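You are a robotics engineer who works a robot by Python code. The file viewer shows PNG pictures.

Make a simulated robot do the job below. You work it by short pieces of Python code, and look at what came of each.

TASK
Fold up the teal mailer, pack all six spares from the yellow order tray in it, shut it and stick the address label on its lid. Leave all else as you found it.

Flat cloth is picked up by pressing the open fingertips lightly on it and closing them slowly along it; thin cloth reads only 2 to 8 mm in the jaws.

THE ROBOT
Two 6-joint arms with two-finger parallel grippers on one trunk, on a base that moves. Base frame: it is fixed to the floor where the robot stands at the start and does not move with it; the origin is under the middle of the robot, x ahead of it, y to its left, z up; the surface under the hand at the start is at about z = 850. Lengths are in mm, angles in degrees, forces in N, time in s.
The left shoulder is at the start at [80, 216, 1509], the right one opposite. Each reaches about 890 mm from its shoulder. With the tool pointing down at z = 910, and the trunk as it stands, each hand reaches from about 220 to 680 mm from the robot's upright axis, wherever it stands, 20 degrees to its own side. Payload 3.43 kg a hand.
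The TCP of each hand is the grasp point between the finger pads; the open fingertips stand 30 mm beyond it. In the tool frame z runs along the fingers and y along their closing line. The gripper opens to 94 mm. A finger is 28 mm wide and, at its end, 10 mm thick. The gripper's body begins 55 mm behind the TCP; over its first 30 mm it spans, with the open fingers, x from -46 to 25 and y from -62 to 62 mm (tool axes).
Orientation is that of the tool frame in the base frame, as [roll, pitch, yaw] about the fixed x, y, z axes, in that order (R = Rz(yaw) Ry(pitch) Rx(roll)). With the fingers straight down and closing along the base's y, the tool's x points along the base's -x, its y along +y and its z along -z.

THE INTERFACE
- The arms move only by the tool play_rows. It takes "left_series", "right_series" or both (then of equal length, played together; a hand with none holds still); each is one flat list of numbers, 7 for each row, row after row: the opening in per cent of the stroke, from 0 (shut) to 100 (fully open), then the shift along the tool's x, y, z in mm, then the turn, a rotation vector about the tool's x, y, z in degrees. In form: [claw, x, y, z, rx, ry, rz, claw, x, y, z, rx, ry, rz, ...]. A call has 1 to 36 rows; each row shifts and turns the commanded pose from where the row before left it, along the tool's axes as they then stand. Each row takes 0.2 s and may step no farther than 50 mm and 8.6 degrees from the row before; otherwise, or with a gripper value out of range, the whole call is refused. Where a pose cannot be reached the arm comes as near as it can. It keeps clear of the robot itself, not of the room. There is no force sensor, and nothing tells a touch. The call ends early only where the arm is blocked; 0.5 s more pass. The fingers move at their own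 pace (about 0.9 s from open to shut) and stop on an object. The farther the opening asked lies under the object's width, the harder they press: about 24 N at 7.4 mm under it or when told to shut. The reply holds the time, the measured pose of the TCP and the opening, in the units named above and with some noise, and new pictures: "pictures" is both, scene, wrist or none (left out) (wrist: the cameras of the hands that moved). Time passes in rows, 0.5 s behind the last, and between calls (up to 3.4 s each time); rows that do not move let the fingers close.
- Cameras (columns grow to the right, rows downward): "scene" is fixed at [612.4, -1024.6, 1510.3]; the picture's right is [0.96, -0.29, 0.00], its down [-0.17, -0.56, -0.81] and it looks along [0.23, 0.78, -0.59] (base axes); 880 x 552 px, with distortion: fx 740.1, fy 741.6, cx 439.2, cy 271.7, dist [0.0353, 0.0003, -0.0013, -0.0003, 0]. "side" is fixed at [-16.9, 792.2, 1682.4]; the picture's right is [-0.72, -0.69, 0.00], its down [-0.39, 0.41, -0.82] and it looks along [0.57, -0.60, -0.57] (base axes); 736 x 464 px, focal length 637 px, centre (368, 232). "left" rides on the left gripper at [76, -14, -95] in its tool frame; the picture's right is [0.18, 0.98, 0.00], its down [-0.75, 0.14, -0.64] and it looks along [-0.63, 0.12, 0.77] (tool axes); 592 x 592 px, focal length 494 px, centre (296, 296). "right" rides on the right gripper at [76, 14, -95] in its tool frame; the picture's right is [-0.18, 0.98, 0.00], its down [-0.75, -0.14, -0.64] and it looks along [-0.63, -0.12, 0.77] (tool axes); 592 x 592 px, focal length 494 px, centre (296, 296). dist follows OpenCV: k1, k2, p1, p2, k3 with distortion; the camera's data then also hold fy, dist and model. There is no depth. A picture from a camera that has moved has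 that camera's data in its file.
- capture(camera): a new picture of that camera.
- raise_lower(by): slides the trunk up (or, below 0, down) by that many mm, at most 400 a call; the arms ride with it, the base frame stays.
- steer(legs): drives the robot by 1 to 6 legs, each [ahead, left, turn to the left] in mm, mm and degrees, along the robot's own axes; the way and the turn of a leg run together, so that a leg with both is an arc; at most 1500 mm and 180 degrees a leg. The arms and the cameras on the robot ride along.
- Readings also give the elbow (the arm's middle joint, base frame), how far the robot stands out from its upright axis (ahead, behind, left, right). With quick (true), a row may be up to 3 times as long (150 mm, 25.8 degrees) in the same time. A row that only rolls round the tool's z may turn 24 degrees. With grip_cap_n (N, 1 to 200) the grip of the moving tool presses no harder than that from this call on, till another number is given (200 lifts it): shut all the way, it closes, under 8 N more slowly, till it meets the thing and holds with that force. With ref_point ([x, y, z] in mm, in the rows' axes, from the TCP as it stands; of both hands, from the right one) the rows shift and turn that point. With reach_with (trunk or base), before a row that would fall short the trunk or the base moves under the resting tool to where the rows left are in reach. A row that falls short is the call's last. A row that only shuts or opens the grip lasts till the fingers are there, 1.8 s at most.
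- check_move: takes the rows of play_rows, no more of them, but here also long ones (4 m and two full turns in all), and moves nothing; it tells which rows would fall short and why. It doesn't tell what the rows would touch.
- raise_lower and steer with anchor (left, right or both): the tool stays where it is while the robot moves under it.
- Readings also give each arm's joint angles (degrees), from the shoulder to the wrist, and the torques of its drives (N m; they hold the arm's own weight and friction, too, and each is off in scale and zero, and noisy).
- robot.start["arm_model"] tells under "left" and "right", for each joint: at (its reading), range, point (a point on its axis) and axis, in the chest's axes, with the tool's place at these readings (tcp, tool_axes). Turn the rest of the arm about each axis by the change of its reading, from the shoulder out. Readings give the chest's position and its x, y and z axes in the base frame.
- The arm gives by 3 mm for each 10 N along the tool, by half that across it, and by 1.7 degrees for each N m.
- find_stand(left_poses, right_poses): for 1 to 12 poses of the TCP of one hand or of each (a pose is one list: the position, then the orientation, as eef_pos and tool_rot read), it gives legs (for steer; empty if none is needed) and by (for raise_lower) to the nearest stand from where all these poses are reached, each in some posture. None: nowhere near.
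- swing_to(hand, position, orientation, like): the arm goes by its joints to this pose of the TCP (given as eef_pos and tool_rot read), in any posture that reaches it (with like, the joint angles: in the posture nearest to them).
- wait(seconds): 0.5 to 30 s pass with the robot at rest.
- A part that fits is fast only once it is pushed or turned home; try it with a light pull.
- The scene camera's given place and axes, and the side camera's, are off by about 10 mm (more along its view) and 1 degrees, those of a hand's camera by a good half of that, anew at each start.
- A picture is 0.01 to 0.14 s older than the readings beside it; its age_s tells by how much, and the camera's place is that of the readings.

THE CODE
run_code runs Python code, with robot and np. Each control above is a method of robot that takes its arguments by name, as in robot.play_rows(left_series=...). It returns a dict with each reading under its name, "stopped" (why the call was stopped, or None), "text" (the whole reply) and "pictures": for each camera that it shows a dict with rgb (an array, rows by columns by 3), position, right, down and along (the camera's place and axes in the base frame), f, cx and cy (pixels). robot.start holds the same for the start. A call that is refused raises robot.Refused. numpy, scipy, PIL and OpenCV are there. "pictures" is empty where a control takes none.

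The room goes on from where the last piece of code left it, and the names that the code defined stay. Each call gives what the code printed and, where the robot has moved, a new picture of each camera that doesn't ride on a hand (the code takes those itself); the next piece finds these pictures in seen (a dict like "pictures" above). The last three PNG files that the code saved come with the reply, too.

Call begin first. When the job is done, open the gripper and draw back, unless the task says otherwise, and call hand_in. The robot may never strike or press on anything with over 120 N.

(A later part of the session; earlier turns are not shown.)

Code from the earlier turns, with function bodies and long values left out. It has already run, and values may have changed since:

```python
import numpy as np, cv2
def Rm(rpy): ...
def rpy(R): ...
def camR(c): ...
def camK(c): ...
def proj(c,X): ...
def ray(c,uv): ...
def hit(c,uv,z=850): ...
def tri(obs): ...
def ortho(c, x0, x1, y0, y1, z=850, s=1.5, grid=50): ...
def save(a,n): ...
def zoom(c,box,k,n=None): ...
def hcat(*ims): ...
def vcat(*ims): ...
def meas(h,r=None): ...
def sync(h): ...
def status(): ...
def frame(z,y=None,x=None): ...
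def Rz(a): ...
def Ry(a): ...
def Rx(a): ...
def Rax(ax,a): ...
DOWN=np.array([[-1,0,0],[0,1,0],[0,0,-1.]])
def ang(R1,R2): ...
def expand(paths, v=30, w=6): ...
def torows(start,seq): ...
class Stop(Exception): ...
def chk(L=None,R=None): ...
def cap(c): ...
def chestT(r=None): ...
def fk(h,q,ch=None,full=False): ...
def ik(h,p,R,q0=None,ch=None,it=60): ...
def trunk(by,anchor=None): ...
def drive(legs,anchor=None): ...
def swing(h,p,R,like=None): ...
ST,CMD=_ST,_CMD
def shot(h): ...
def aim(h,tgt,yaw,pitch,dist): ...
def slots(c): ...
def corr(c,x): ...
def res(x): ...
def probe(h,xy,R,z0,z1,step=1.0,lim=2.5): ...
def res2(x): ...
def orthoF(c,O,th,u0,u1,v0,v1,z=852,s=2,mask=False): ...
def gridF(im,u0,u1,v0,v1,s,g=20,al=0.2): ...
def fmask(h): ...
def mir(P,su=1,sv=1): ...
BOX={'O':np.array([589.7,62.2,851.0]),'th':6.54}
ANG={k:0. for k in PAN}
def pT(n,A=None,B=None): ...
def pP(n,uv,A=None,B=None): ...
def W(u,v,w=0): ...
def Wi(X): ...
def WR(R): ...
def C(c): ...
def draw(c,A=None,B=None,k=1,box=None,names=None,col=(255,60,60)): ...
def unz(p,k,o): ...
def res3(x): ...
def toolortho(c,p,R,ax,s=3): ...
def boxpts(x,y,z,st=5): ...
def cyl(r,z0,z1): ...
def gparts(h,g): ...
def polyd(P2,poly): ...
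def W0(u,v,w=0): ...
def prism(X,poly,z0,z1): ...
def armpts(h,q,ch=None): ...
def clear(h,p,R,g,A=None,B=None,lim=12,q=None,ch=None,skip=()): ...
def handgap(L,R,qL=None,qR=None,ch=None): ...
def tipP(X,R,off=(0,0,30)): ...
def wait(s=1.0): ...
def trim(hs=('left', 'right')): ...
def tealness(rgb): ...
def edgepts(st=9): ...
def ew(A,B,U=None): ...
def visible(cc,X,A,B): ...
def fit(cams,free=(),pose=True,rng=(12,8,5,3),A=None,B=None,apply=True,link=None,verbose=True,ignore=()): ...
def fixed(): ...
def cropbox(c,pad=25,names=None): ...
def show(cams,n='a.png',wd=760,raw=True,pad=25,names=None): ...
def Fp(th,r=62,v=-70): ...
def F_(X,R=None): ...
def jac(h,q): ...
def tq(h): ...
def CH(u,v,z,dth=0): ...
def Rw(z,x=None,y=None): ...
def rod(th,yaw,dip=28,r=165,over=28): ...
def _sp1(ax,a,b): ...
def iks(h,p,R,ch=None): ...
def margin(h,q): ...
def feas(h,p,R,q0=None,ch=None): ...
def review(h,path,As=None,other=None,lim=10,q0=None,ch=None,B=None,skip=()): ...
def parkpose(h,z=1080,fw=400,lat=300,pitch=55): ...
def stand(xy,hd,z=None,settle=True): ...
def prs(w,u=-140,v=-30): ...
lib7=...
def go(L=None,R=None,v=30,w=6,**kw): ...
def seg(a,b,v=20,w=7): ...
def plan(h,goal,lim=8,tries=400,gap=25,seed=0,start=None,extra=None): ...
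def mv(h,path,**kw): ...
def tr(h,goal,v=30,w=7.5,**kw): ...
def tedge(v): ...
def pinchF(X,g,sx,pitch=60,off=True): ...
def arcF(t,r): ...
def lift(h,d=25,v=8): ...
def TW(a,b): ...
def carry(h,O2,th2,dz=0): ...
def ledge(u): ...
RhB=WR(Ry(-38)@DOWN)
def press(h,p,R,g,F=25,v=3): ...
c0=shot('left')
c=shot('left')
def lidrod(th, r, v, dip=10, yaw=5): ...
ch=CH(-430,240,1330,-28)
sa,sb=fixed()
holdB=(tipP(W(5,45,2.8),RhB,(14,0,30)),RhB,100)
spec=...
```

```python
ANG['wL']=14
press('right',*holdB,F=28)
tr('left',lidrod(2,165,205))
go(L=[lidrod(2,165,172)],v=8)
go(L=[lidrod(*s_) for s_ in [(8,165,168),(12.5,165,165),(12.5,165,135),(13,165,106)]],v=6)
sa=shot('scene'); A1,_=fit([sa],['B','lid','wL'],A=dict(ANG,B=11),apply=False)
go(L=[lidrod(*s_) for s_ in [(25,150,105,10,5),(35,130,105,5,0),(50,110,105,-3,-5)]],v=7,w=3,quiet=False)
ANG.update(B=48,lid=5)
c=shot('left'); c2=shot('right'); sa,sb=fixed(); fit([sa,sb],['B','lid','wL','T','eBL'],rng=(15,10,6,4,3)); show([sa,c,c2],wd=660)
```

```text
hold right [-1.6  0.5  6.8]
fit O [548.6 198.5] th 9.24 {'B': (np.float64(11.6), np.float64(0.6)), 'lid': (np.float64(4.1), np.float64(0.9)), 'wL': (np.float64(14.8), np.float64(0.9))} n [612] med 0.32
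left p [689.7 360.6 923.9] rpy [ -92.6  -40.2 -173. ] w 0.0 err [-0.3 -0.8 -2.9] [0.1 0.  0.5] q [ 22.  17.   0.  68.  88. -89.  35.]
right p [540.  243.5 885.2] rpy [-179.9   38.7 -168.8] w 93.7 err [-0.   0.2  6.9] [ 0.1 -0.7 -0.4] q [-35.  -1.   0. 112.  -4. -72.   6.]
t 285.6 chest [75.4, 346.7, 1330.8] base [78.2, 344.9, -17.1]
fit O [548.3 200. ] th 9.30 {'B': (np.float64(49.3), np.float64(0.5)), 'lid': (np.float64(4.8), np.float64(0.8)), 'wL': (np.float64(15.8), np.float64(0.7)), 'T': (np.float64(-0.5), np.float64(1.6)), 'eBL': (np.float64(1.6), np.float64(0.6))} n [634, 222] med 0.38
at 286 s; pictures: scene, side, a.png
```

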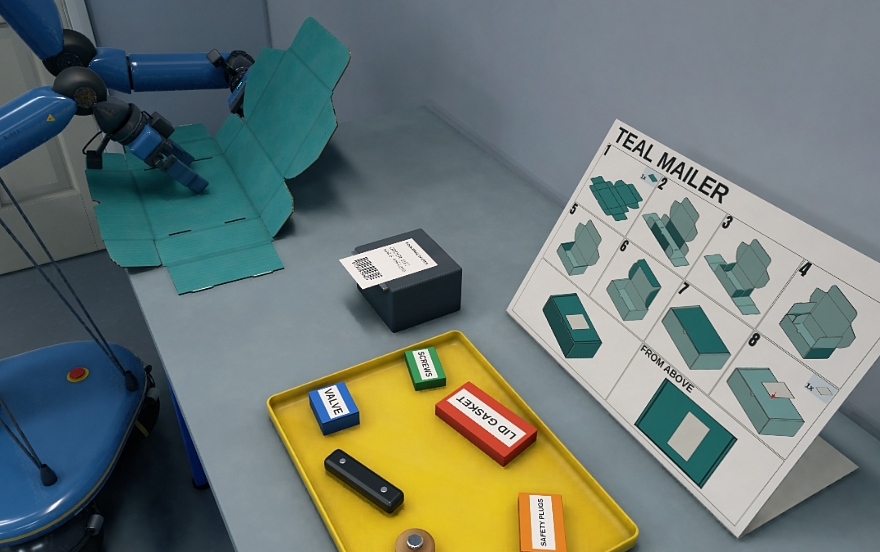

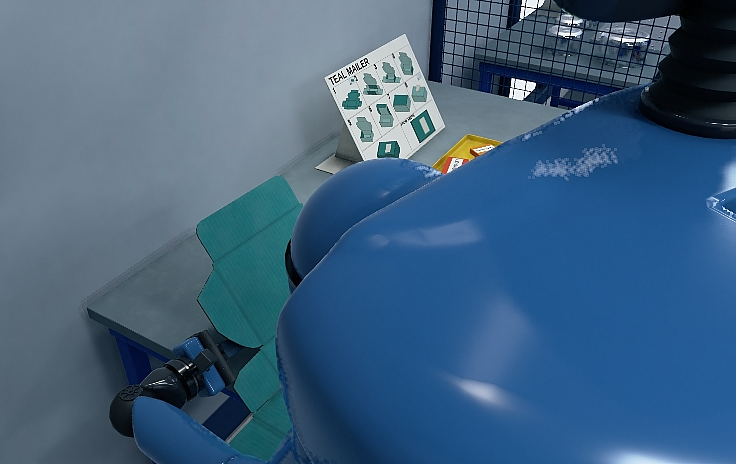

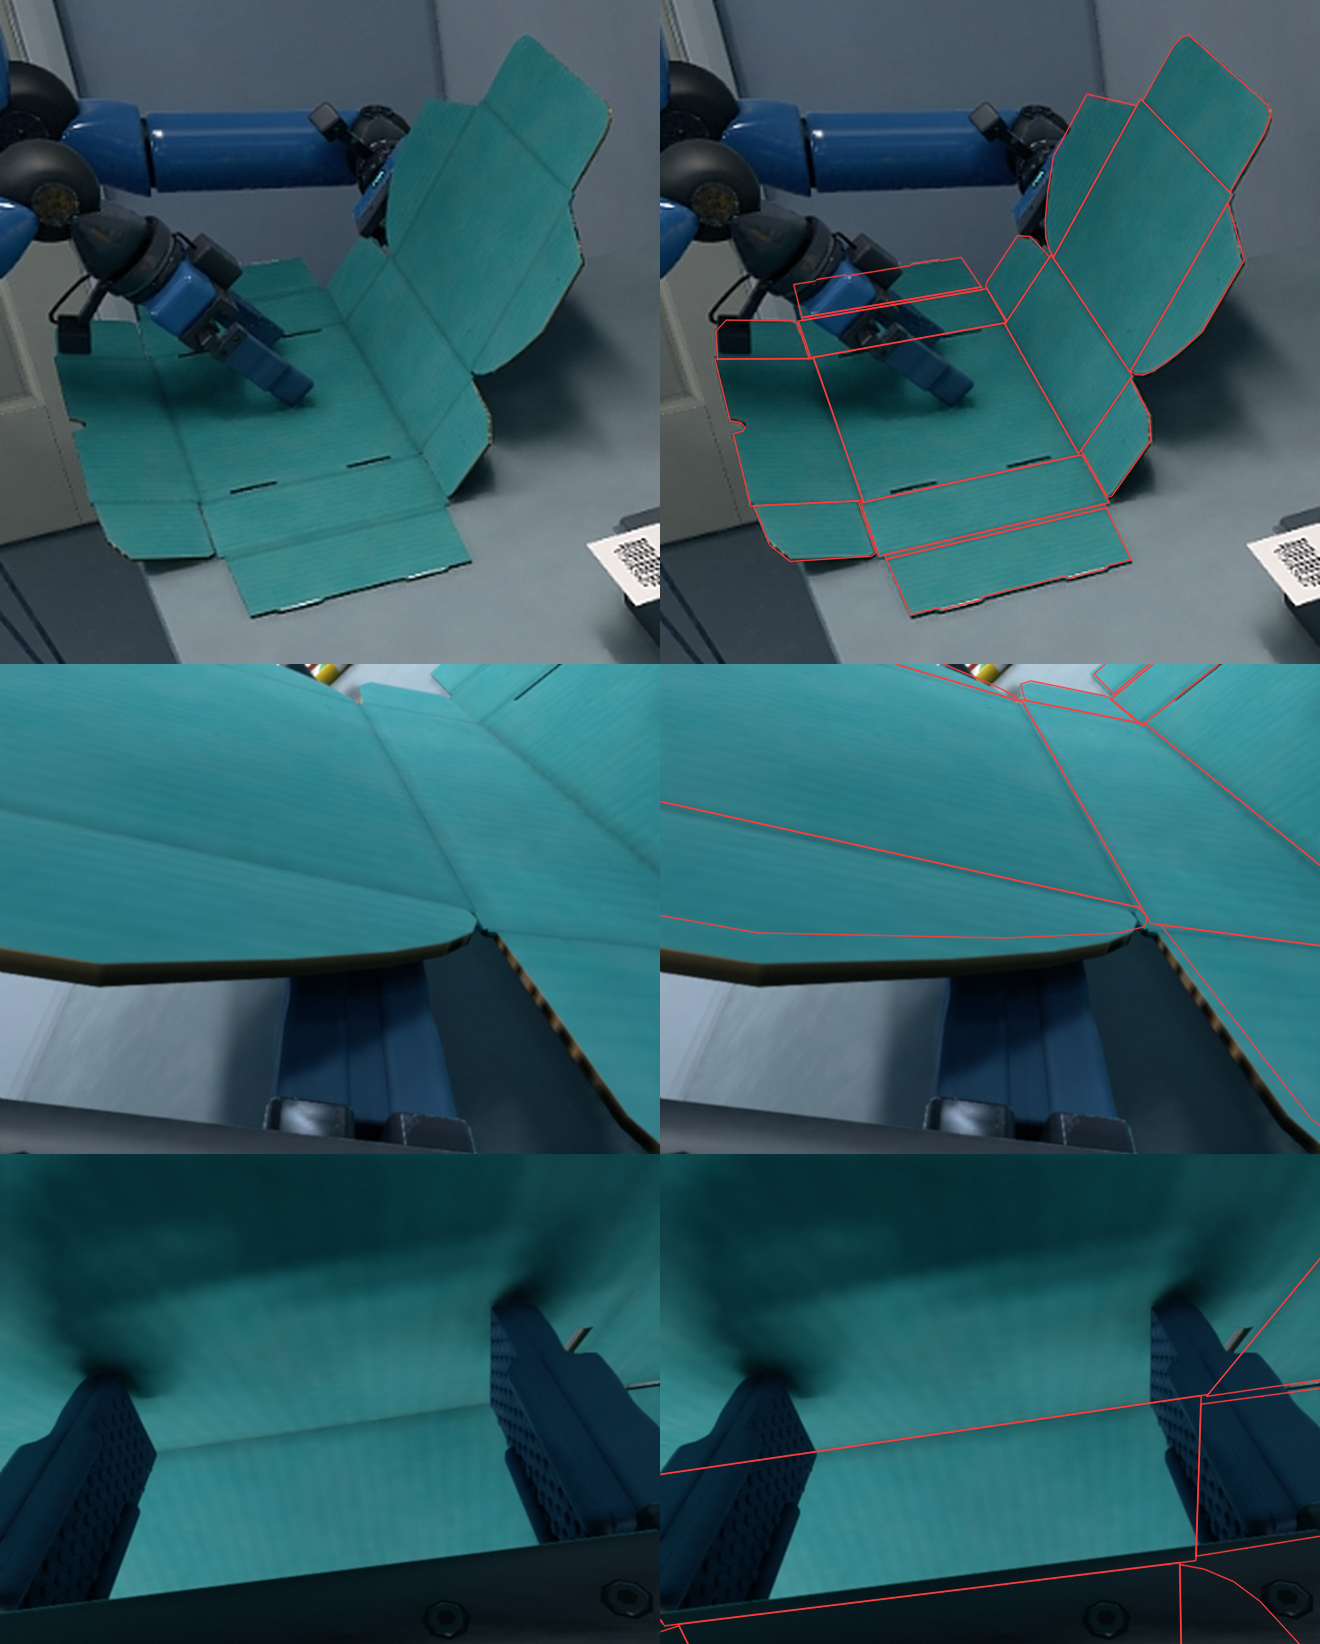

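```python
go(L=[lidrod(*s_) for s_ in [(52,85,105,-10,-10),(58,66,105,-13,-15),(70,66,105,-13,-15),(80,66,105,-13,-18),(90,66,105,-13,-20),(100,66,105,-13,-20)]],v=5,w=3,quiet=False)
ANG.update(B=98,lid=0,wL=10)
sa=shot('scene'); c=shot('left'); c2=shot('right'); fit([sa,c,c2],['B','lid','wL','T','eBL'],rng=(15,10,6,4,3)); a1=draw(sa,k=1.6,box=(0,0,440,330))
go(L=[lidrod(t,66,105,-13,-20) for t in (90,80,70,62)],v=6,w=4)
ANG.update(B=76)
sa=shot('scene'); c=shot('left'); c2=shot('right'); fit([sa,c,c2],['B','lid','wL','T','eBL'],rng=(20,15,10,6,4,3)); a2=draw(sa,k=1.6,box=(0,0,440,330))
save(vcat(hcat(a1,a2),hcat(draw(c),draw(c2))),'a.png')
```

```text
left p [619.9 343.1 935.7] rpy [-113.4    5.4  178.4] w 0.0 err [2.6 0.4 6.6] [1.8 0.2 0.8] q [ 18.   8.   0.  96.  67. -95.   7.]
right p [537.3 243.7 885.5] rpy [-179.6   38.4 -167.9] w 94.1 err [-2.7  0.4  7.2] [-0.2 -0.5  0.3] q [-35.  -1.   0. 112.  -4. -72.   5.]
t 291.0 chest [74.0, 347.4, 1330.2] base [78.2, 344.9, -17.1]
fit O [548.4 199.8] th 12.61 {'B': (np.float64(93.4), np.float64(0.2)), 'lid': (np.float64(0.2), np.float64(0.3)), 'wL': (np.float64(10.9), np.float64(0.2)), 'T': (np.float64(-0.1), np.float64(0.8)), 'eBL': (np.float64(-8.9), np.float64(0.6))} n [637, 165, 33] med 0.36
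fit O [547.  197.2] th 12.45 {'B': (np.float64(62.8), np.float64(0.2)), 'lid': (np.float64(-0.1), np.float64(0.4)), 'wL': (np.float64(11.7), np.float64(0.4)), 'T': (np.float64(-6.8), np.float64(2.3)), 'eBL': (np.float64(-0.2), np.float64(0.9))} n [641, 71, 40] med 0.32
at 294 s; pictures: scene, side, a.png
```

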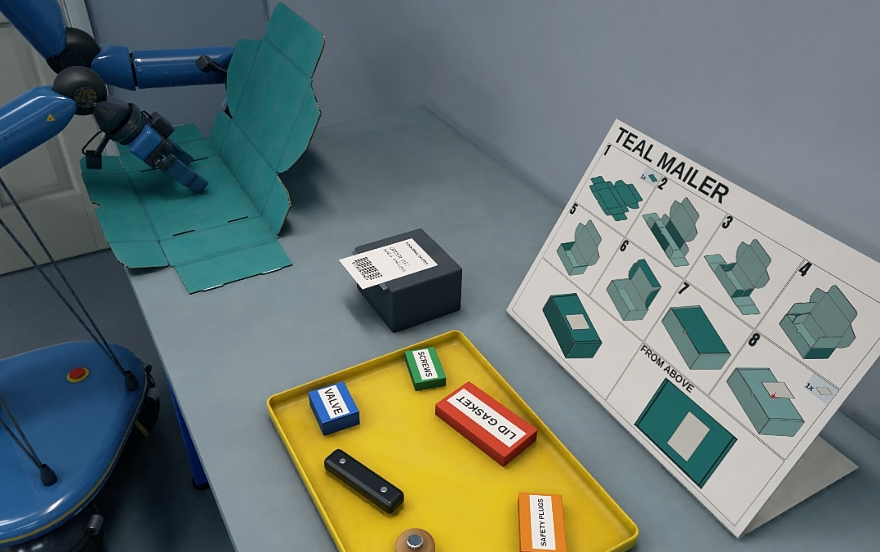

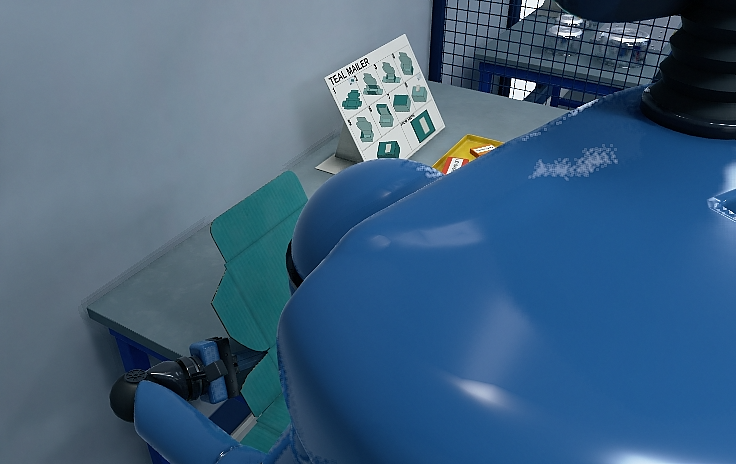

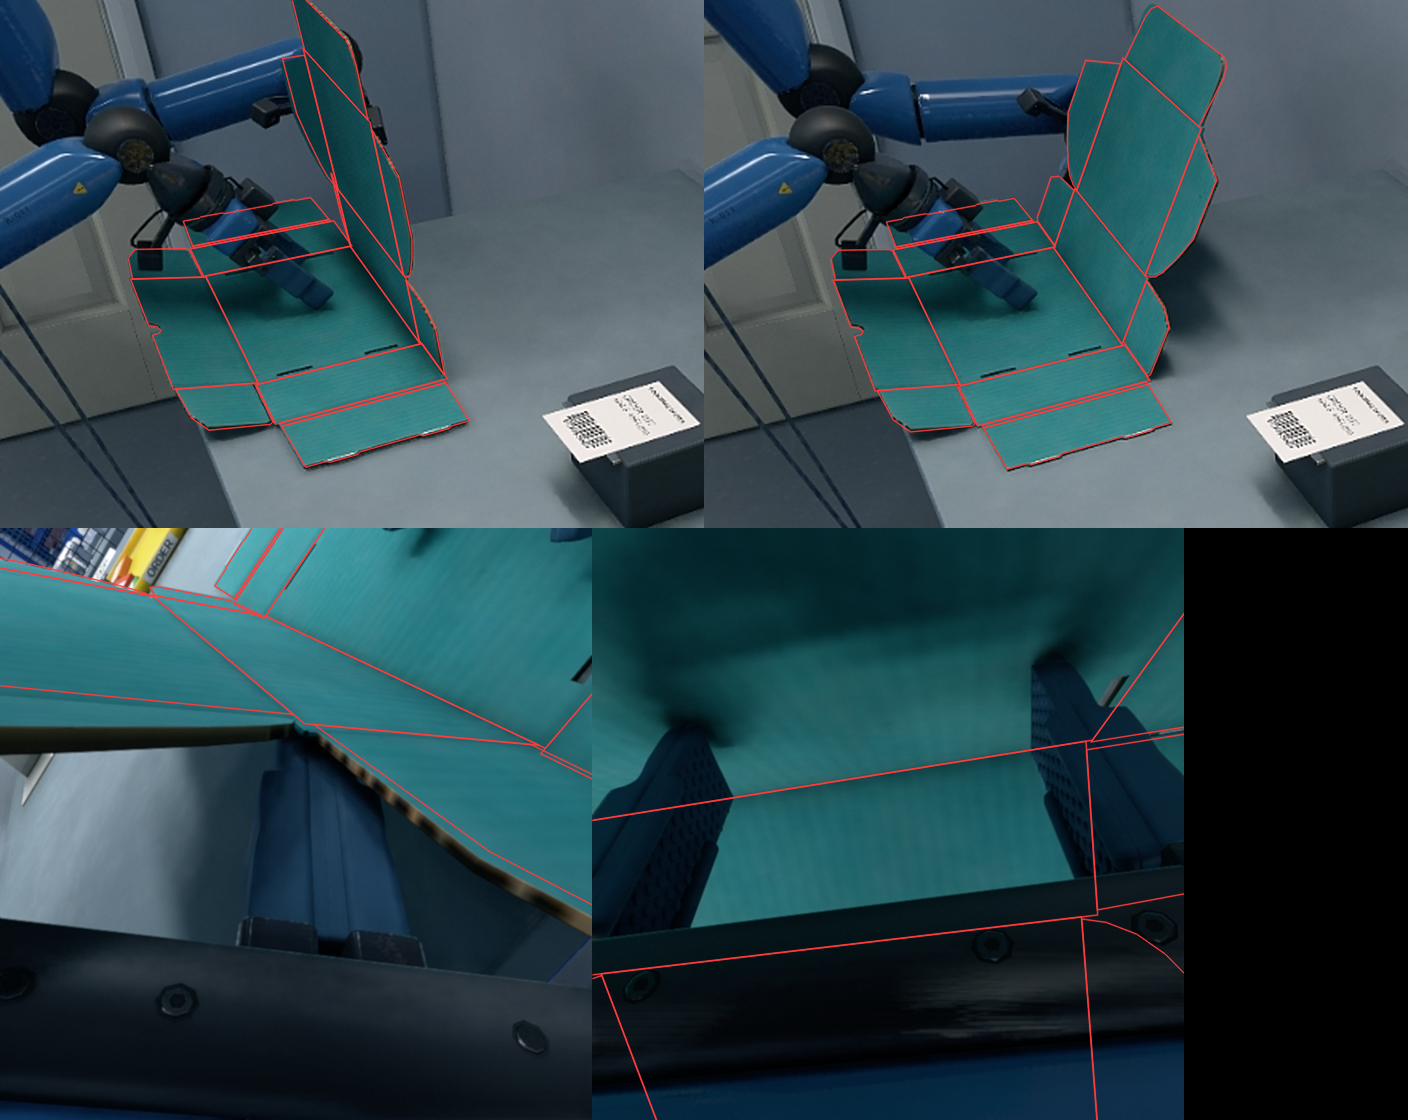

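```python
ANG['T']=0
for t in (55,48):
    go(L=[lidrod(t,72,105,-13,-10)],v=6,w=4); print(meas('left')[0]-CMD['left'][0],tq('left'))
    sa=shot('scene'); c=shot('left'); fit([sa,c],['B','lid','wL','eBL'],rng=(15,10,6,4,3))
save(hcat(draw(sa,k=1.6,box=(0,0,440,330)),draw(c)),'a.png')
```

```text
[ 0.1  0.4 -1.2] [-1.1 15.5  6.5  1.2 -0.3  0. ]
fit O [547.2 198. ] th 12.49 {'B': (np.float64(57.0), np.float64(0.3)), 'lid': (np.float64(-1.9), np.float64(0.4)), 'wL': (np.float64(13.9), np.float64(1.0)), 'eBL': (np.float64(-0.5), np.float64(0.8))} n [626, 62] med 0.34
[ 1.2 -0.3 -2.6] [-0.7 15.3  6.9  1.  -0.2  0. ]
fit O [547.4 197.9] th 12.57 {'B': (np.float64(51.9), np.float64(0.3)), 'lid': (np.float64(-2.0), np.float64(0.4)), 'wL': (np.float64(13.7), np.float64(0.9)), 'eBL': (np.float64(-0.8), np.float64(0.8))} n [637, 66] med 0.33
at 296 s; pictures: scene, side, a.png
```

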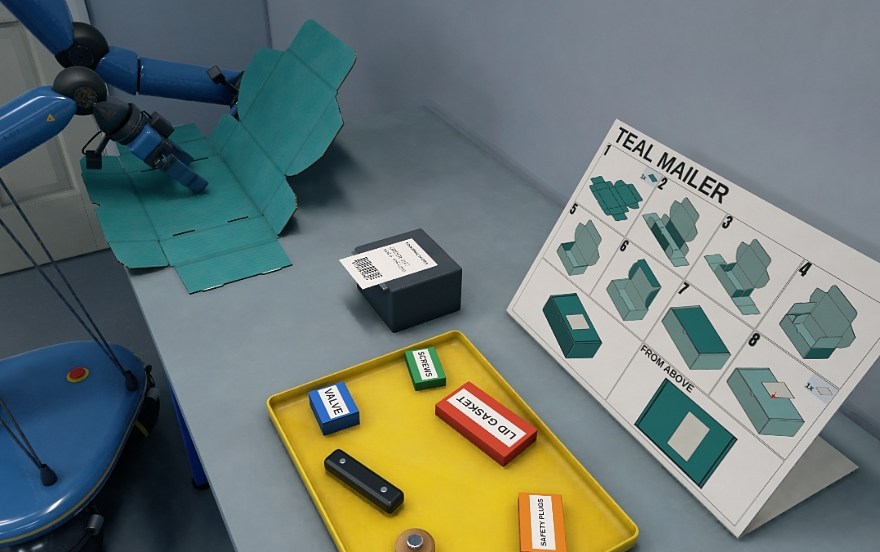

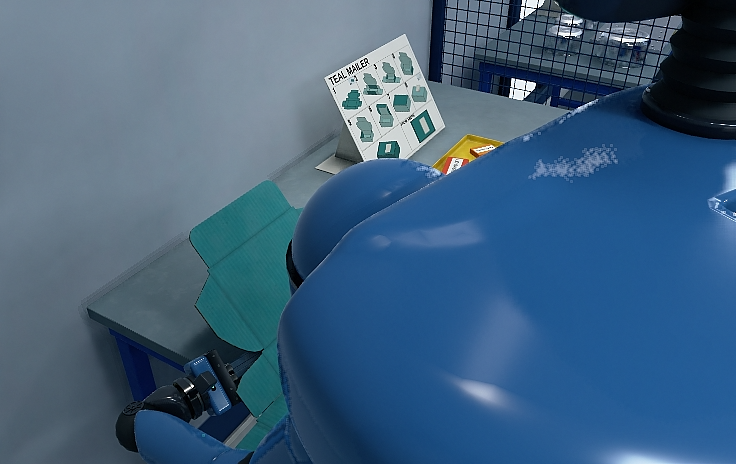

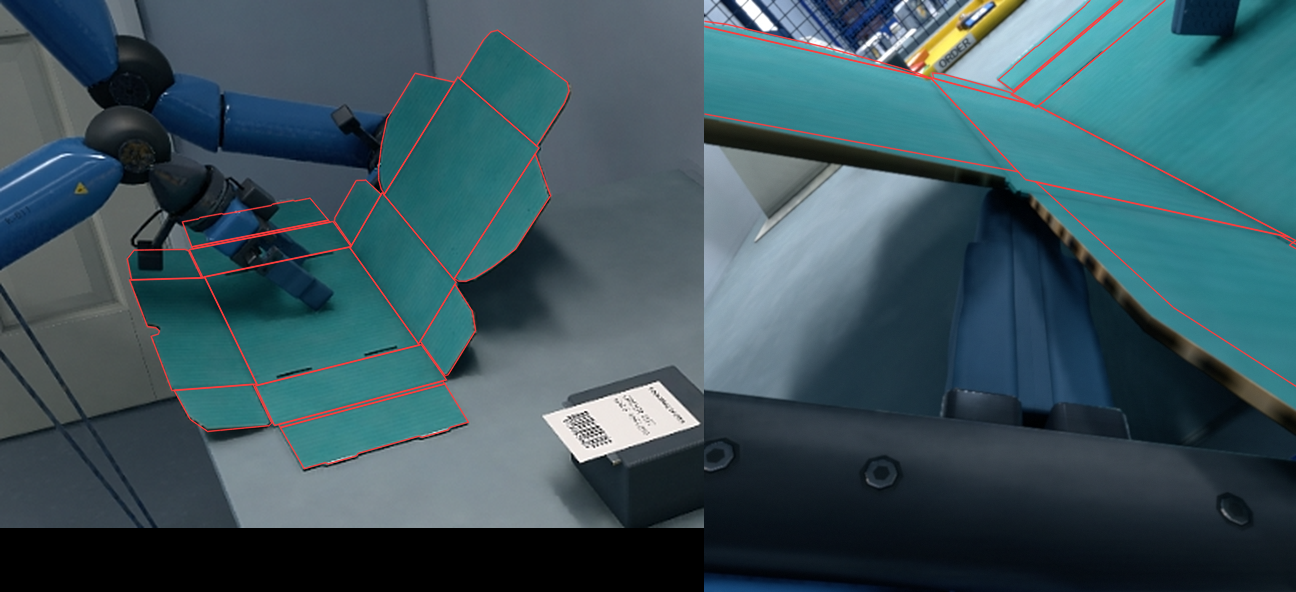

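```python
ims=[]
for t,r in ((42,100),(34,120),(26,140),(18,160)):
    go(L=[lidrod(t,r,105,-5,0)],v=6,w=4); 
    sa=shot('scene'); c=shot('left'); fit([sa,c],['B','lid','wL','eBL'],rng=(15,10,6,4,3))
    print(t,meas('left')[0]-CMD['left'][0],clear('left',*meas('left'),0,lim=30)); ims.append(c['rgb'][:440])
    if ANG['B']+ANG['lid']*0.4>t+7: break
save(vcat(hcat(*ims[:2]),hcat(*ims[-2:])),'a.png')
```

```text
fit O [547.1 199.7] th 12.38 {'B': (np.float64(49.8), np.float64(0.2)), 'lid': (np.float64(0.9), np.float64(0.3)), 'wL': (np.float64(15.5), np.float64(0.2)), 'eBL': (np.float64(-1.1), np.float64(0.4))} n [611, 77] med 0.37
42 [-0.9 -0.  -1.6] {'f+/B': 16.1, 'f+/eBL': 17.2, 'f+/lid': 13.7, 'f+/wL': 14.8, 'f-/B': 23.8, 'f-/eBL': 26.8, 'f-/lid': 15.2, 'f-/wL': 16.3, 'body/eBL': 3.7, 'body/table': 29.8}
at 297 s; pictures: scene, side, a.png
```

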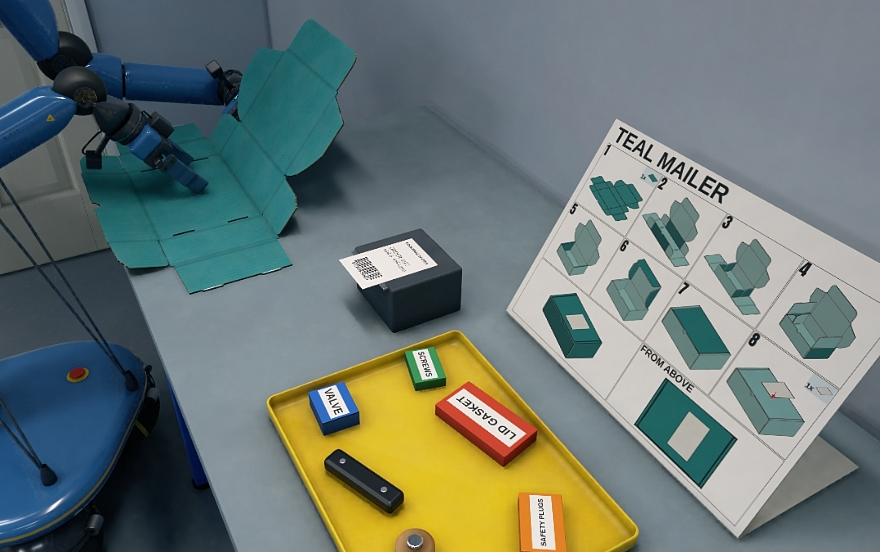

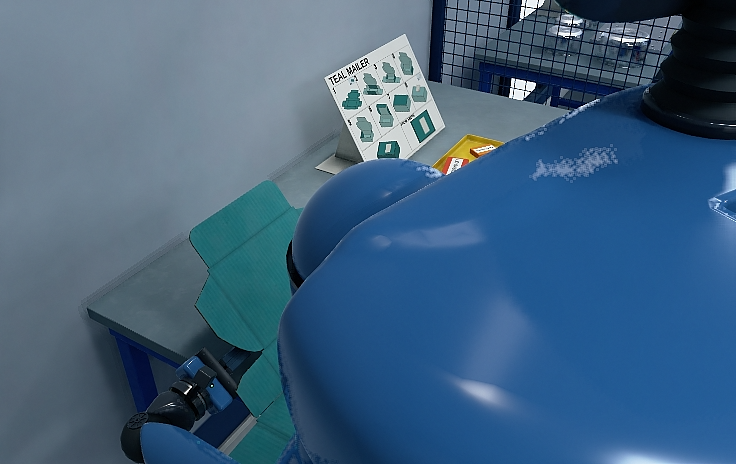

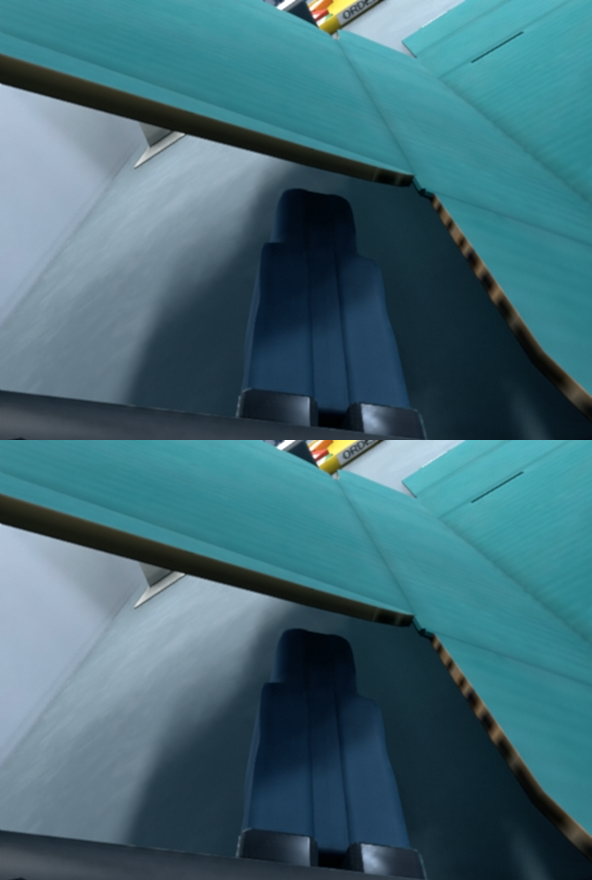

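```python
ANG.update(B=51,lid=-1,wL=13,eBL=0)
RhB=WR(Rz(-8)@Ry(-60)@DOWN); holdB=(tipP(W(-36,62,2.8),RhB,(14,0,30)),RhB,100)
ch=CH(-480,240,1350,-26)
spec=[(50,98,105,-13,-15),(70,98,105,-13,-18),(90,98,105,-13,-20),(110,98,105,-14,-20),(125,98,105,-16,-20),(140,98,105,-18,-20),(148,98,105,-20,-20)]
for c_ in (None,ch):
    review('left',[lidrod(*s_) for s_ in spec],[{'B':s_[0]} for s_ in spec],other=holdB,ch=c_,skip=('B','lid'))
    review('right',[holdB]*2,[{'B':135,'lid':12},{'B':142,'lid':14}],other=lidrod(*spec[-1]),lim=20,ch=c_)
```

```text
0 ok [  22   25   56   85 -100   32] gap 160.8 {'f+/wL': 3.8, 'f-/wL': 4.1}
1 ok [  21   17   78   79 -100   27] gap 141.2 {'f+/wL': 3.6, 'f-/wL': 4.1}
2 ok [ 19   9  96  72 -97  18] gap 117.4 {'f+/wL': 3.4, 'f-/wL': 4.1}
3 ok [ 17   0 109  66 -92   4] gap 90.1 {'f+/wL': 3.6, 'f-/wL': 4.3}
4 ok [ 15  -6 116  62 -87  -9] gap 68.0 {'f+/wL': 3.9, 'f-/wL': 4.7}
5 ok [ 12 -13 120  59 -79 -23] gap 45.0 {'f+/wL': 4.2, 'f-/wL': 5.1}
6 ok [ 10 -16 121  57 -75 -30] gap 32.1 {'f+/wL': 4.5, 'f-/wL': 5.5}
0 ok [-46 -17 115 -31 -45  36] gap 32.1 {'f+/base': 1.3, 'f+/oL': 9.1, 'f+/table': 2.8, 'f-/base': 1.3, 'f-/table': 2.8, 'cam/F': 4.2, 'cam/eFL': 12.5}
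1 ok [-46 -17 115 -31 -45  36] gap 32.1 {'f+/base': 1.3, 'f+/oL': 9.1, 'f+/wL': 19.5, 'f+/table': 2.8, 'f-/base': 1.3, 'f-/table': 2.8, 'body/lid': 0.1, 'body/T': 0.0, 'body/wL': 9.2, 'cam/F': 4.2, 'cam/eFL': 12.5, 'fore/T': -7.0}
0 NO [ 18  47  12  81 -98  11] gap 160.8 {'f+/wL': 3.8, 'f-/wL': 4.1}
1 ok [ 17  29  56  77 -98  17] gap 141.2 {'f+/wL': 3.6, 'f-/wL': 4.1}
2 ok [ 16  18  80  71 -96  11] gap 117.4 {'f+/wL': 3.4, 'f-/wL': 4.1}
3 ok [ 14   9  95  66 -91  -1] gap 90.1 {'f+/wL': 3.6, 'f-/wL': 4.3}
4 ok [ 13   3 103  63 -86 -13] gap 68.0 {'f+/wL': 3.9, 'f-/wL': 4.7}
5 ok [ 11  -4 108  60 -79 -27] gap 45.0 {'f+/wL': 4.2, 'f-/wL': 5.1}
6 ok [  9  -7 110  58 -76 -34] gap 32.1 {'f+/wL': 4.5, 'f-/wL': 5.5}
0 ok [-42 -12 107 -31 -42  37] gap 32.1 {'f+/base': 1.3, 'f+/oL': 9.1, 'f+/table': 2.8, 'f-/base': 1.3, 'f-/table': 2.8, 'cam/F': 4.2, 'cam/eFL': 12.5}
1 ok [-42 -12 107 -31 -42  37] gap 32.1 {'f+/base': 1.3, 'f+/oL': 9.1, 'f+/wL': 19.5, 'f+/table': 2.8, 'f-/base': 1.3, 'f-/table': 2.8, 'body/lid': 0.1, 'body/T': 0.0, 'body/wL': 9.2, 'cam/F': 4.2, 'cam/eFL': 12.5, 'fore/T': -7.0}
at 297 s; pictures: none, as the robot has not moved
```

```python
lift('right',25)
press('right',*holdB,F=32)
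go(L=[lidrod(44,98,105,-13,-12)],v=6,w=3)
go(L=[lidrod(t,98,105,-13,-20) for t in (55,65,75,85,95,105)],v=7,w=4,quiet=False)
ANG.update(B=100,lid=6)
sa=shot('scene'); c=shot('left'); c2=shot('right'); fit([sa,c,c2],['B','lid','wL'],rng=(15,10,6,4,3)); a1=draw(sa,k=1.6,box=(0,0,440,330))
go(L=[lidrod(t,98,105,-15,-20) for t in (112,120,128)],v=7,w=4,quiet=False)
ANG.update(B=122,lid=9)
sa=shot('scene'); c=shot('left'); c2=shot('right'); fit([sa,c,c2],['B','lid','wL'],rng=(15,10,6,4,3)); a2=draw(sa,k=1.6,box=(0,0,440,330))
save(vcat(hcat(a1,a2),hcat(draw(c),draw(c2))),'a.png')
```

```text
hold right [0.5 1.3 5.6]
left p [595.1 343.7 959.6] rpy [-112.3   10.4 -178.9] w 0.0 err [ 1.4  0.9 -0.8] [-0.3  0.1  0.4] q [ 18.   2.   0. 107.  68. -93.   8.]
right p [482.3 252.8 879.5] rpy [ 179.9   60.9 -175.6] w 94.4 err [0.5 1.5 5.6] [ 0.1 -0.9  0.1] q [-47. -17.   0. 115. -32. -44.  37.]
t 307.1 chest [74.9, 346.1, 1331.0] base [78.2, 345.0, -17.1]
fit O [547.6 199.6] th 12.42 {'B': (np.float64(102.9), np.float64(0.2)), 'lid': (np.float64(4.4), np.float64(0.2)), 'wL': (np.float64(18.0), np.float64(0.2))} n [599, 105, 10] med 0.41
left p [554.5 333.7 948.2] rpy [-118.9   32.   176.8] w 0.0 err [ 0.5  0.5 -1.2] [-0.1  0.1  0. ] q [ 15.  -8.   0. 117.  62. -84. -12.]
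right p [482.4 252.8 879.5] rpy [ 179.9   60.9 -175.6] w 94.4 err [0.6 1.5 5.6] [ 0.1 -0.9  0.1] q [-47. -17.   0. 115. -32. -44.  37.]
t 309.0 chest [75.0, 346.1, 1331.0] base [78.2, 345.0, -17.1]
fit O [548.4 199.9] th 11.99 {'B': (np.float64(127.9), np.float64(0.1)), 'lid': (np.float64(3.2), np.float64(0.2)), 'wL': (np.float64(12.7), np.float64(0.2))} n [482, 150, 10] med 0.49
at 309 s; pictures: scene, side, a.png
```

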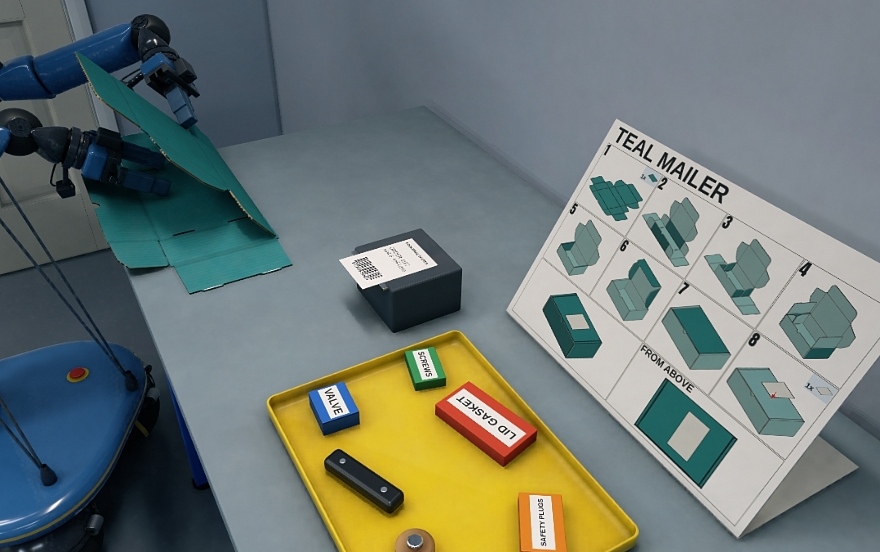

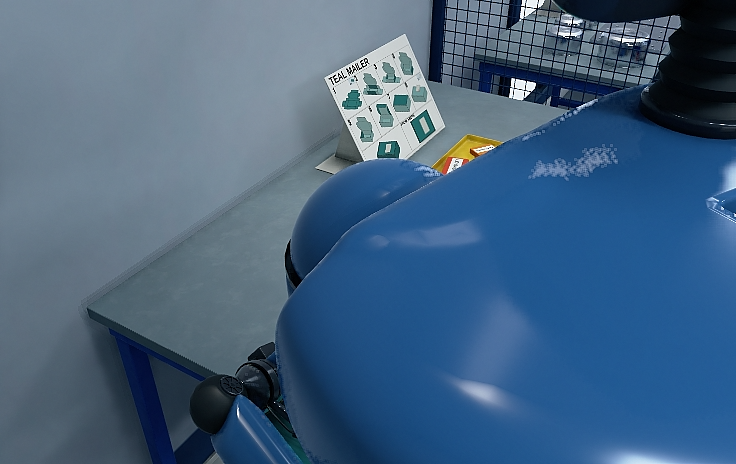

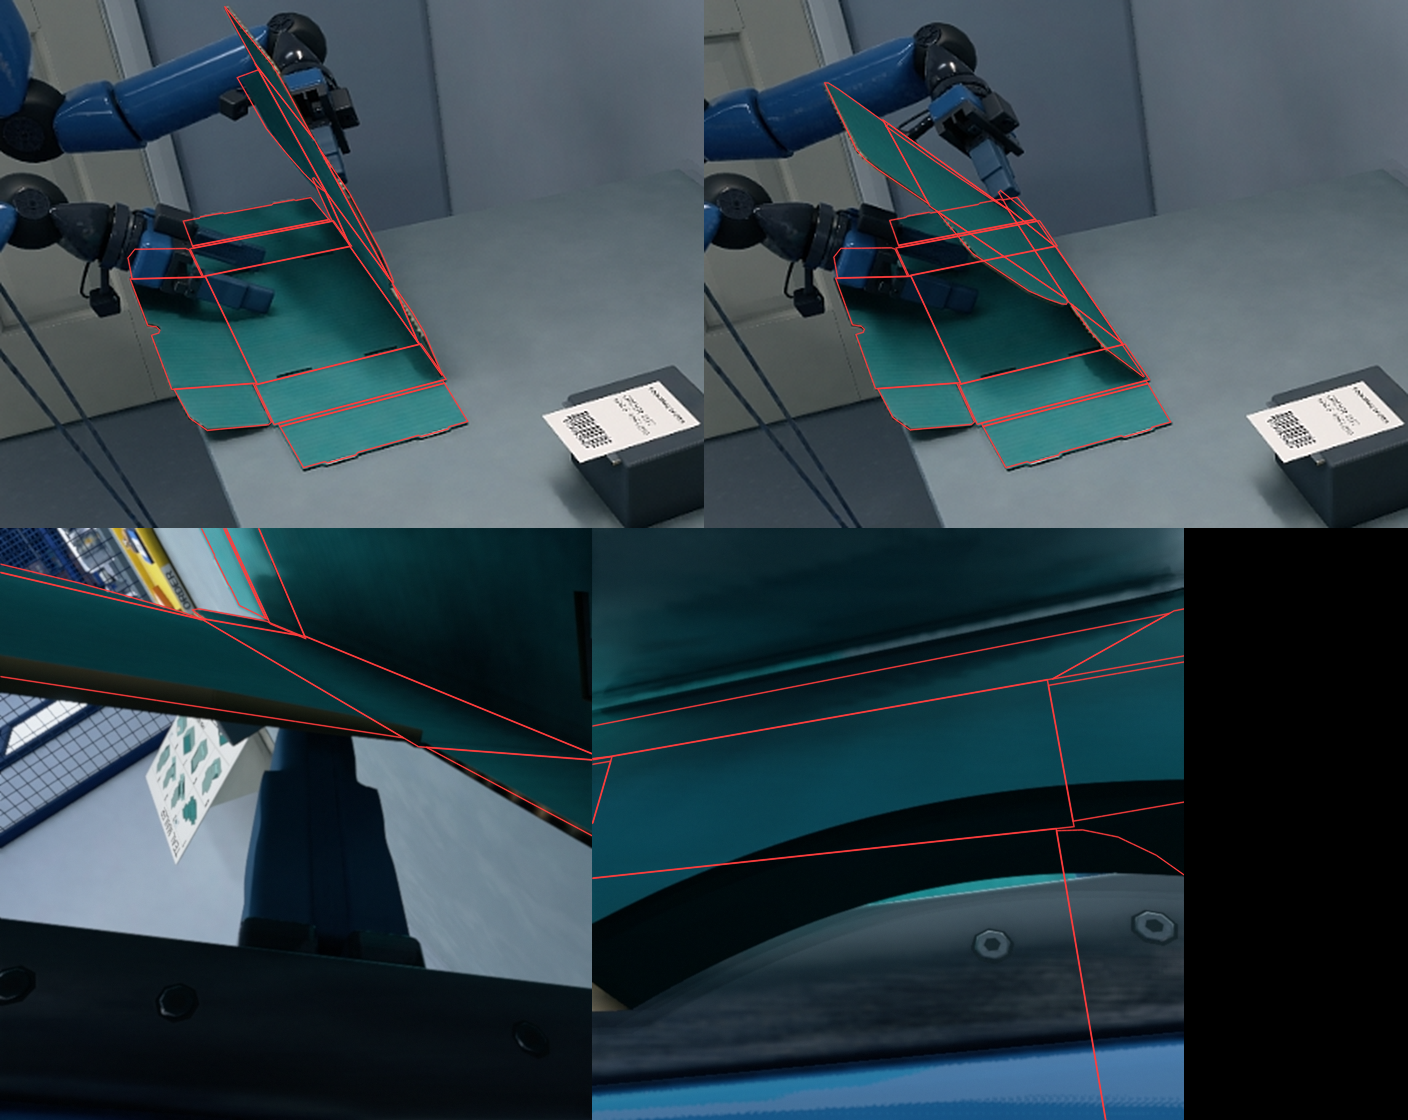

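```python
go(L=[lidrod(t,98,105,-15,-20) for t in (115,100,90,80,70,62)],v=7,w=4)
ANG.update(B=82,lid=0)
sa=shot('scene'); c=shot('left'); fit([sa,c],['B','lid','wL'],rng=(25,15,10,6,4,3)); a2=draw(sa,k=1.6,box=(0,0,440,330))
save(hcat(a2,draw(c)),'a.png')
```

```text
fit O [548.4 196.7] th 12.36 {'B': (np.float64(81.7), np.float64(0.2)), 'lid': (np.float64(3.9), np.float64(0.2)), 'wL': (np.float64(16.7), np.float64(0.8))} n [596, 112] med 0.45
at 314 s; pictures: scene, side, a.png
```

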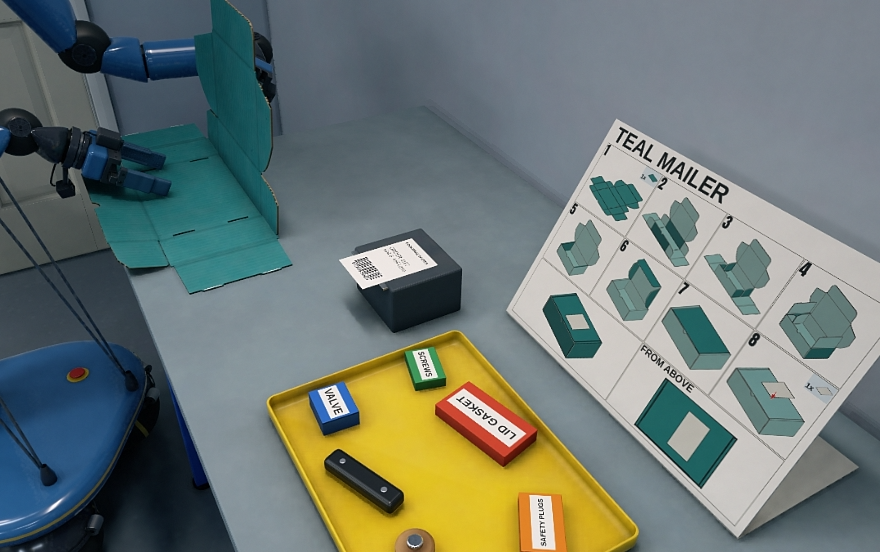

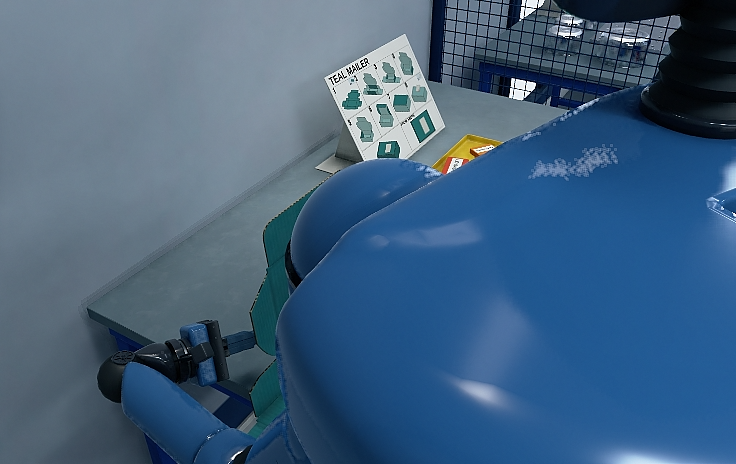

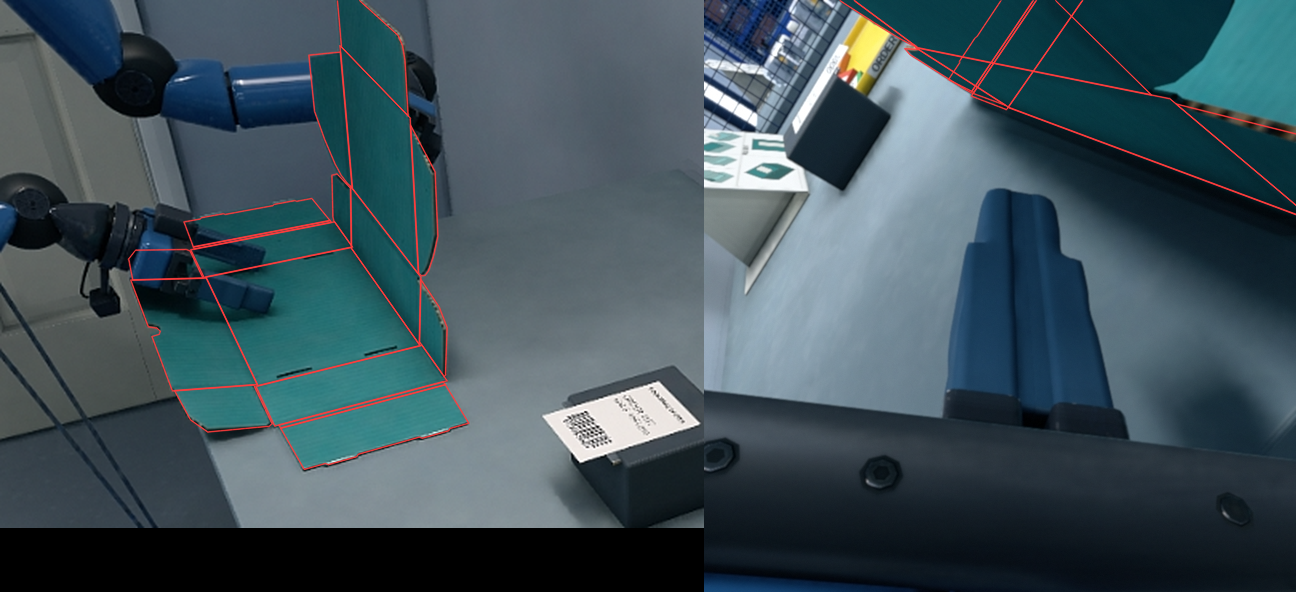

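```python
BOX['O'][:2]=[548,199]; BOX['th']=12.3
go(L=[lidrod(t,98,105,-15,-20) for t in (75,85,95,105,115,125,133)],v=8,w=4)
go(L=[lidrod(t,98,105,-15,-20) for t in (125,115,100,90,80,70)],v=8,w=4)
ANG.update(B=87,lid=0,wL=13)
sa=shot('scene'); c=shot('left'); fit([sa,c],['B','wL'],rng=(15,10,6,4,3)); fit([sa,c],['B','lid','wL'],apply=False)
p,R,g=CMD['left']; go(L=[(p+WR(np.array([10,110,10])),R,0)],v=20)
c=shot('left'); sa,sb=fixed(); fit([sa,sb,c],['B','lid','wL','T','eBL','eBR','wR'],apply=False)
save(hcat(draw(sa,k=2,box=(0,0,440,330)),draw(c)),'a.png')
```

```text
fit O [548.7 198. ] th 12.19 {'B': (np.float64(89.5), np.float64(0.2)), 'wL': (np.float64(33.2), np.float64(1.4))} n [480, 84] med 0.41
fit O [548.9 197.4] th 12.19 {'B': (np.float64(93.1), np.float64(0.1)), 'lid': (np.float64(0.4), np.float64(0.4)), 'wL': (np.float64(21.4), np.float64(0.9))} n [498, 127] med 0.39
Traceback (most recent call last):
  File "code50", line 7, in <module>
    p,R,g=CMD['left']; go(L=[(p+WR(np.array([10,110,10])),R,0)],v=20)
                       ~~^^^^^^^^^^^^^^^^^^^^^^^^^^^^^^^^^^^^^^^^^^^^
Stop: precheck left row 5/6 q=[  34.   20.    0.   77.   78. -115.   26.]
at 323 s; pictures: scene, side
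```

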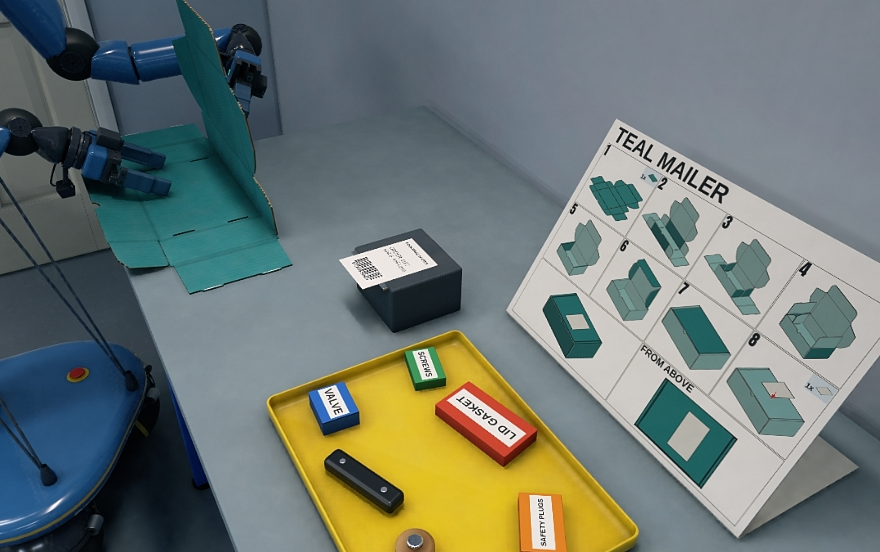

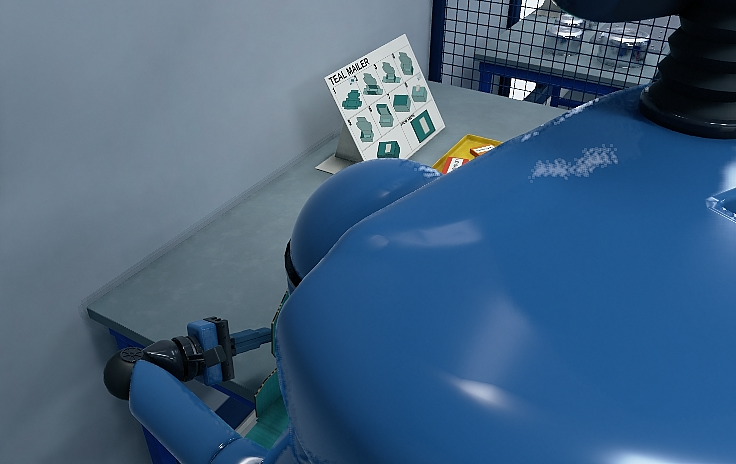

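```python
ANG.update(B=93.5,lid=0,wL=13)
p,R,g=CMD['left']; go(L=[(p+WR(np.array([0,80,0])),R,0)],v=20)
Rv=Rw((0.55,-0.75,-0.35),x=(0,0,1))
tr('left',(W(-10,300,130),Rv,100)); go(L=[(None,None)])
c=shot('left'); sa,sb=fixed(); fit([sa,sb,c],['B','lid','wL','T','eBL','eBR','wR'],rng=(10,6,4,3))
save(hcat(draw(sa,k=2,box=(0,0,440,330)),draw(c,k=1.3)),'a.png')
```

```text
STOPPED: None ["left hand out of reach, approached as far as the arm can: row 9 (row 9: the arm would meet the robot's body; short by 14.0 mm and 7.0 degrees)"]
left p [552.8 489.7 948.4] rpy [-104.2  -59.  -137.5] w 93.8 err [ 77.2   0.6 -31.6] [  8.6 -31.2 -25. ] q [ 48. -13.   0. 111.  83. -91.  68.]
right p [481.9 252.5 879.5] rpy [ 179.8   60.9 -175.6] w 94.4 err [0.1 1.2 5.6] [ 0.2 -0.9  0.2] q [-47. -17.   0. 115. -32. -44.  37.]
t 326.0 chest [74.7, 346.1, 1330.0] base [78.2, 344.9, -17.1]
Traceback (most recent call last):
  File "code51", line 5, in <module>
    tr('left',(W(-10,300,130),Rv,100)); go(L=[(None,None)])
    ~~^^^^^^^^^^^^^^^^^^^^^^^^^^^^^^^^
Stop: None
at 326 s; pictures: scene, side
```

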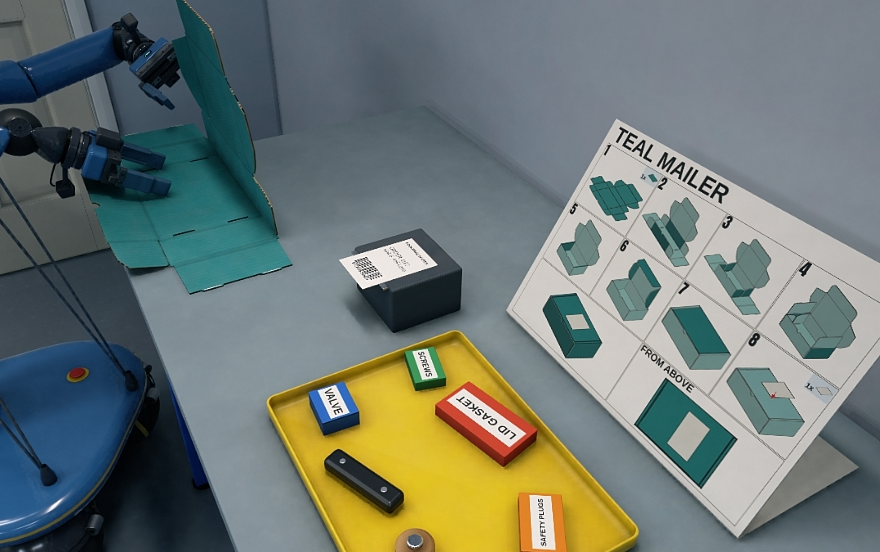

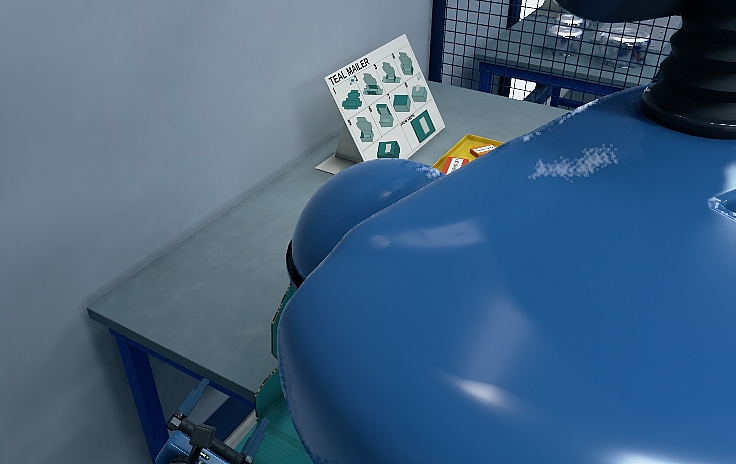

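```python
def rcheck(h,wps,start=None):
    out=expand({h:wps},40,12)[h]
    if len(out)>36: out=expand({h:wps},90,25)[h][:36]
    r=robot.check_move(**{h+'_series':torows(CMD[h],out)})
    return None if r['text'].startswith('every row is in reach') else r['text']
lib7=lib7.replace("            if g<gap: return 'gap %s'%g\n        return None","            if g<gap: return 'gap %s'%g\n        return rcheck(h,wps) if start is CMD[h] else None")
exec(lib7); open('lib7.py','w').write(lib7)
go(L=[(CMD['left'][0]+[10,0,5],None)]); trim(('left',))
c=shot('left'); sa,sb=fixed(); fit([sa,sb,c],['B','lid','wL','T','eBL','eBR','wR'],rng=(10,6,4,3))
save(hcat(draw(sa,k=2,box=(0,0,440,330)),draw(c,k=1.3)),'a.png')
```

```text
trim left [ 1.2 -0.1  0. ] [ 0.  -0.1 -0.3] sd [0.5 0.7 0.6]
fit O [548.6 199.1] th 12.26 {'B': (np.float64(93.1), np.float64(0.2)), 'lid': (np.float64(3.0), np.float64(0.4)), 'wL': (np.float64(15.4), np.float64(0.7)), 'T': (np.float64(1.4), np.float64(0.8)), 'eBL': (np.float64(-0.0), np.float64(0.2)), 'eBR': (np.float64(-0.1), np.float64(0.6)), 'wR': (np.float64(1.4), np.float64(1.0))} n [572, 72, 125] med 0.39
at 330 s; pictures: scene, side, a.png
```

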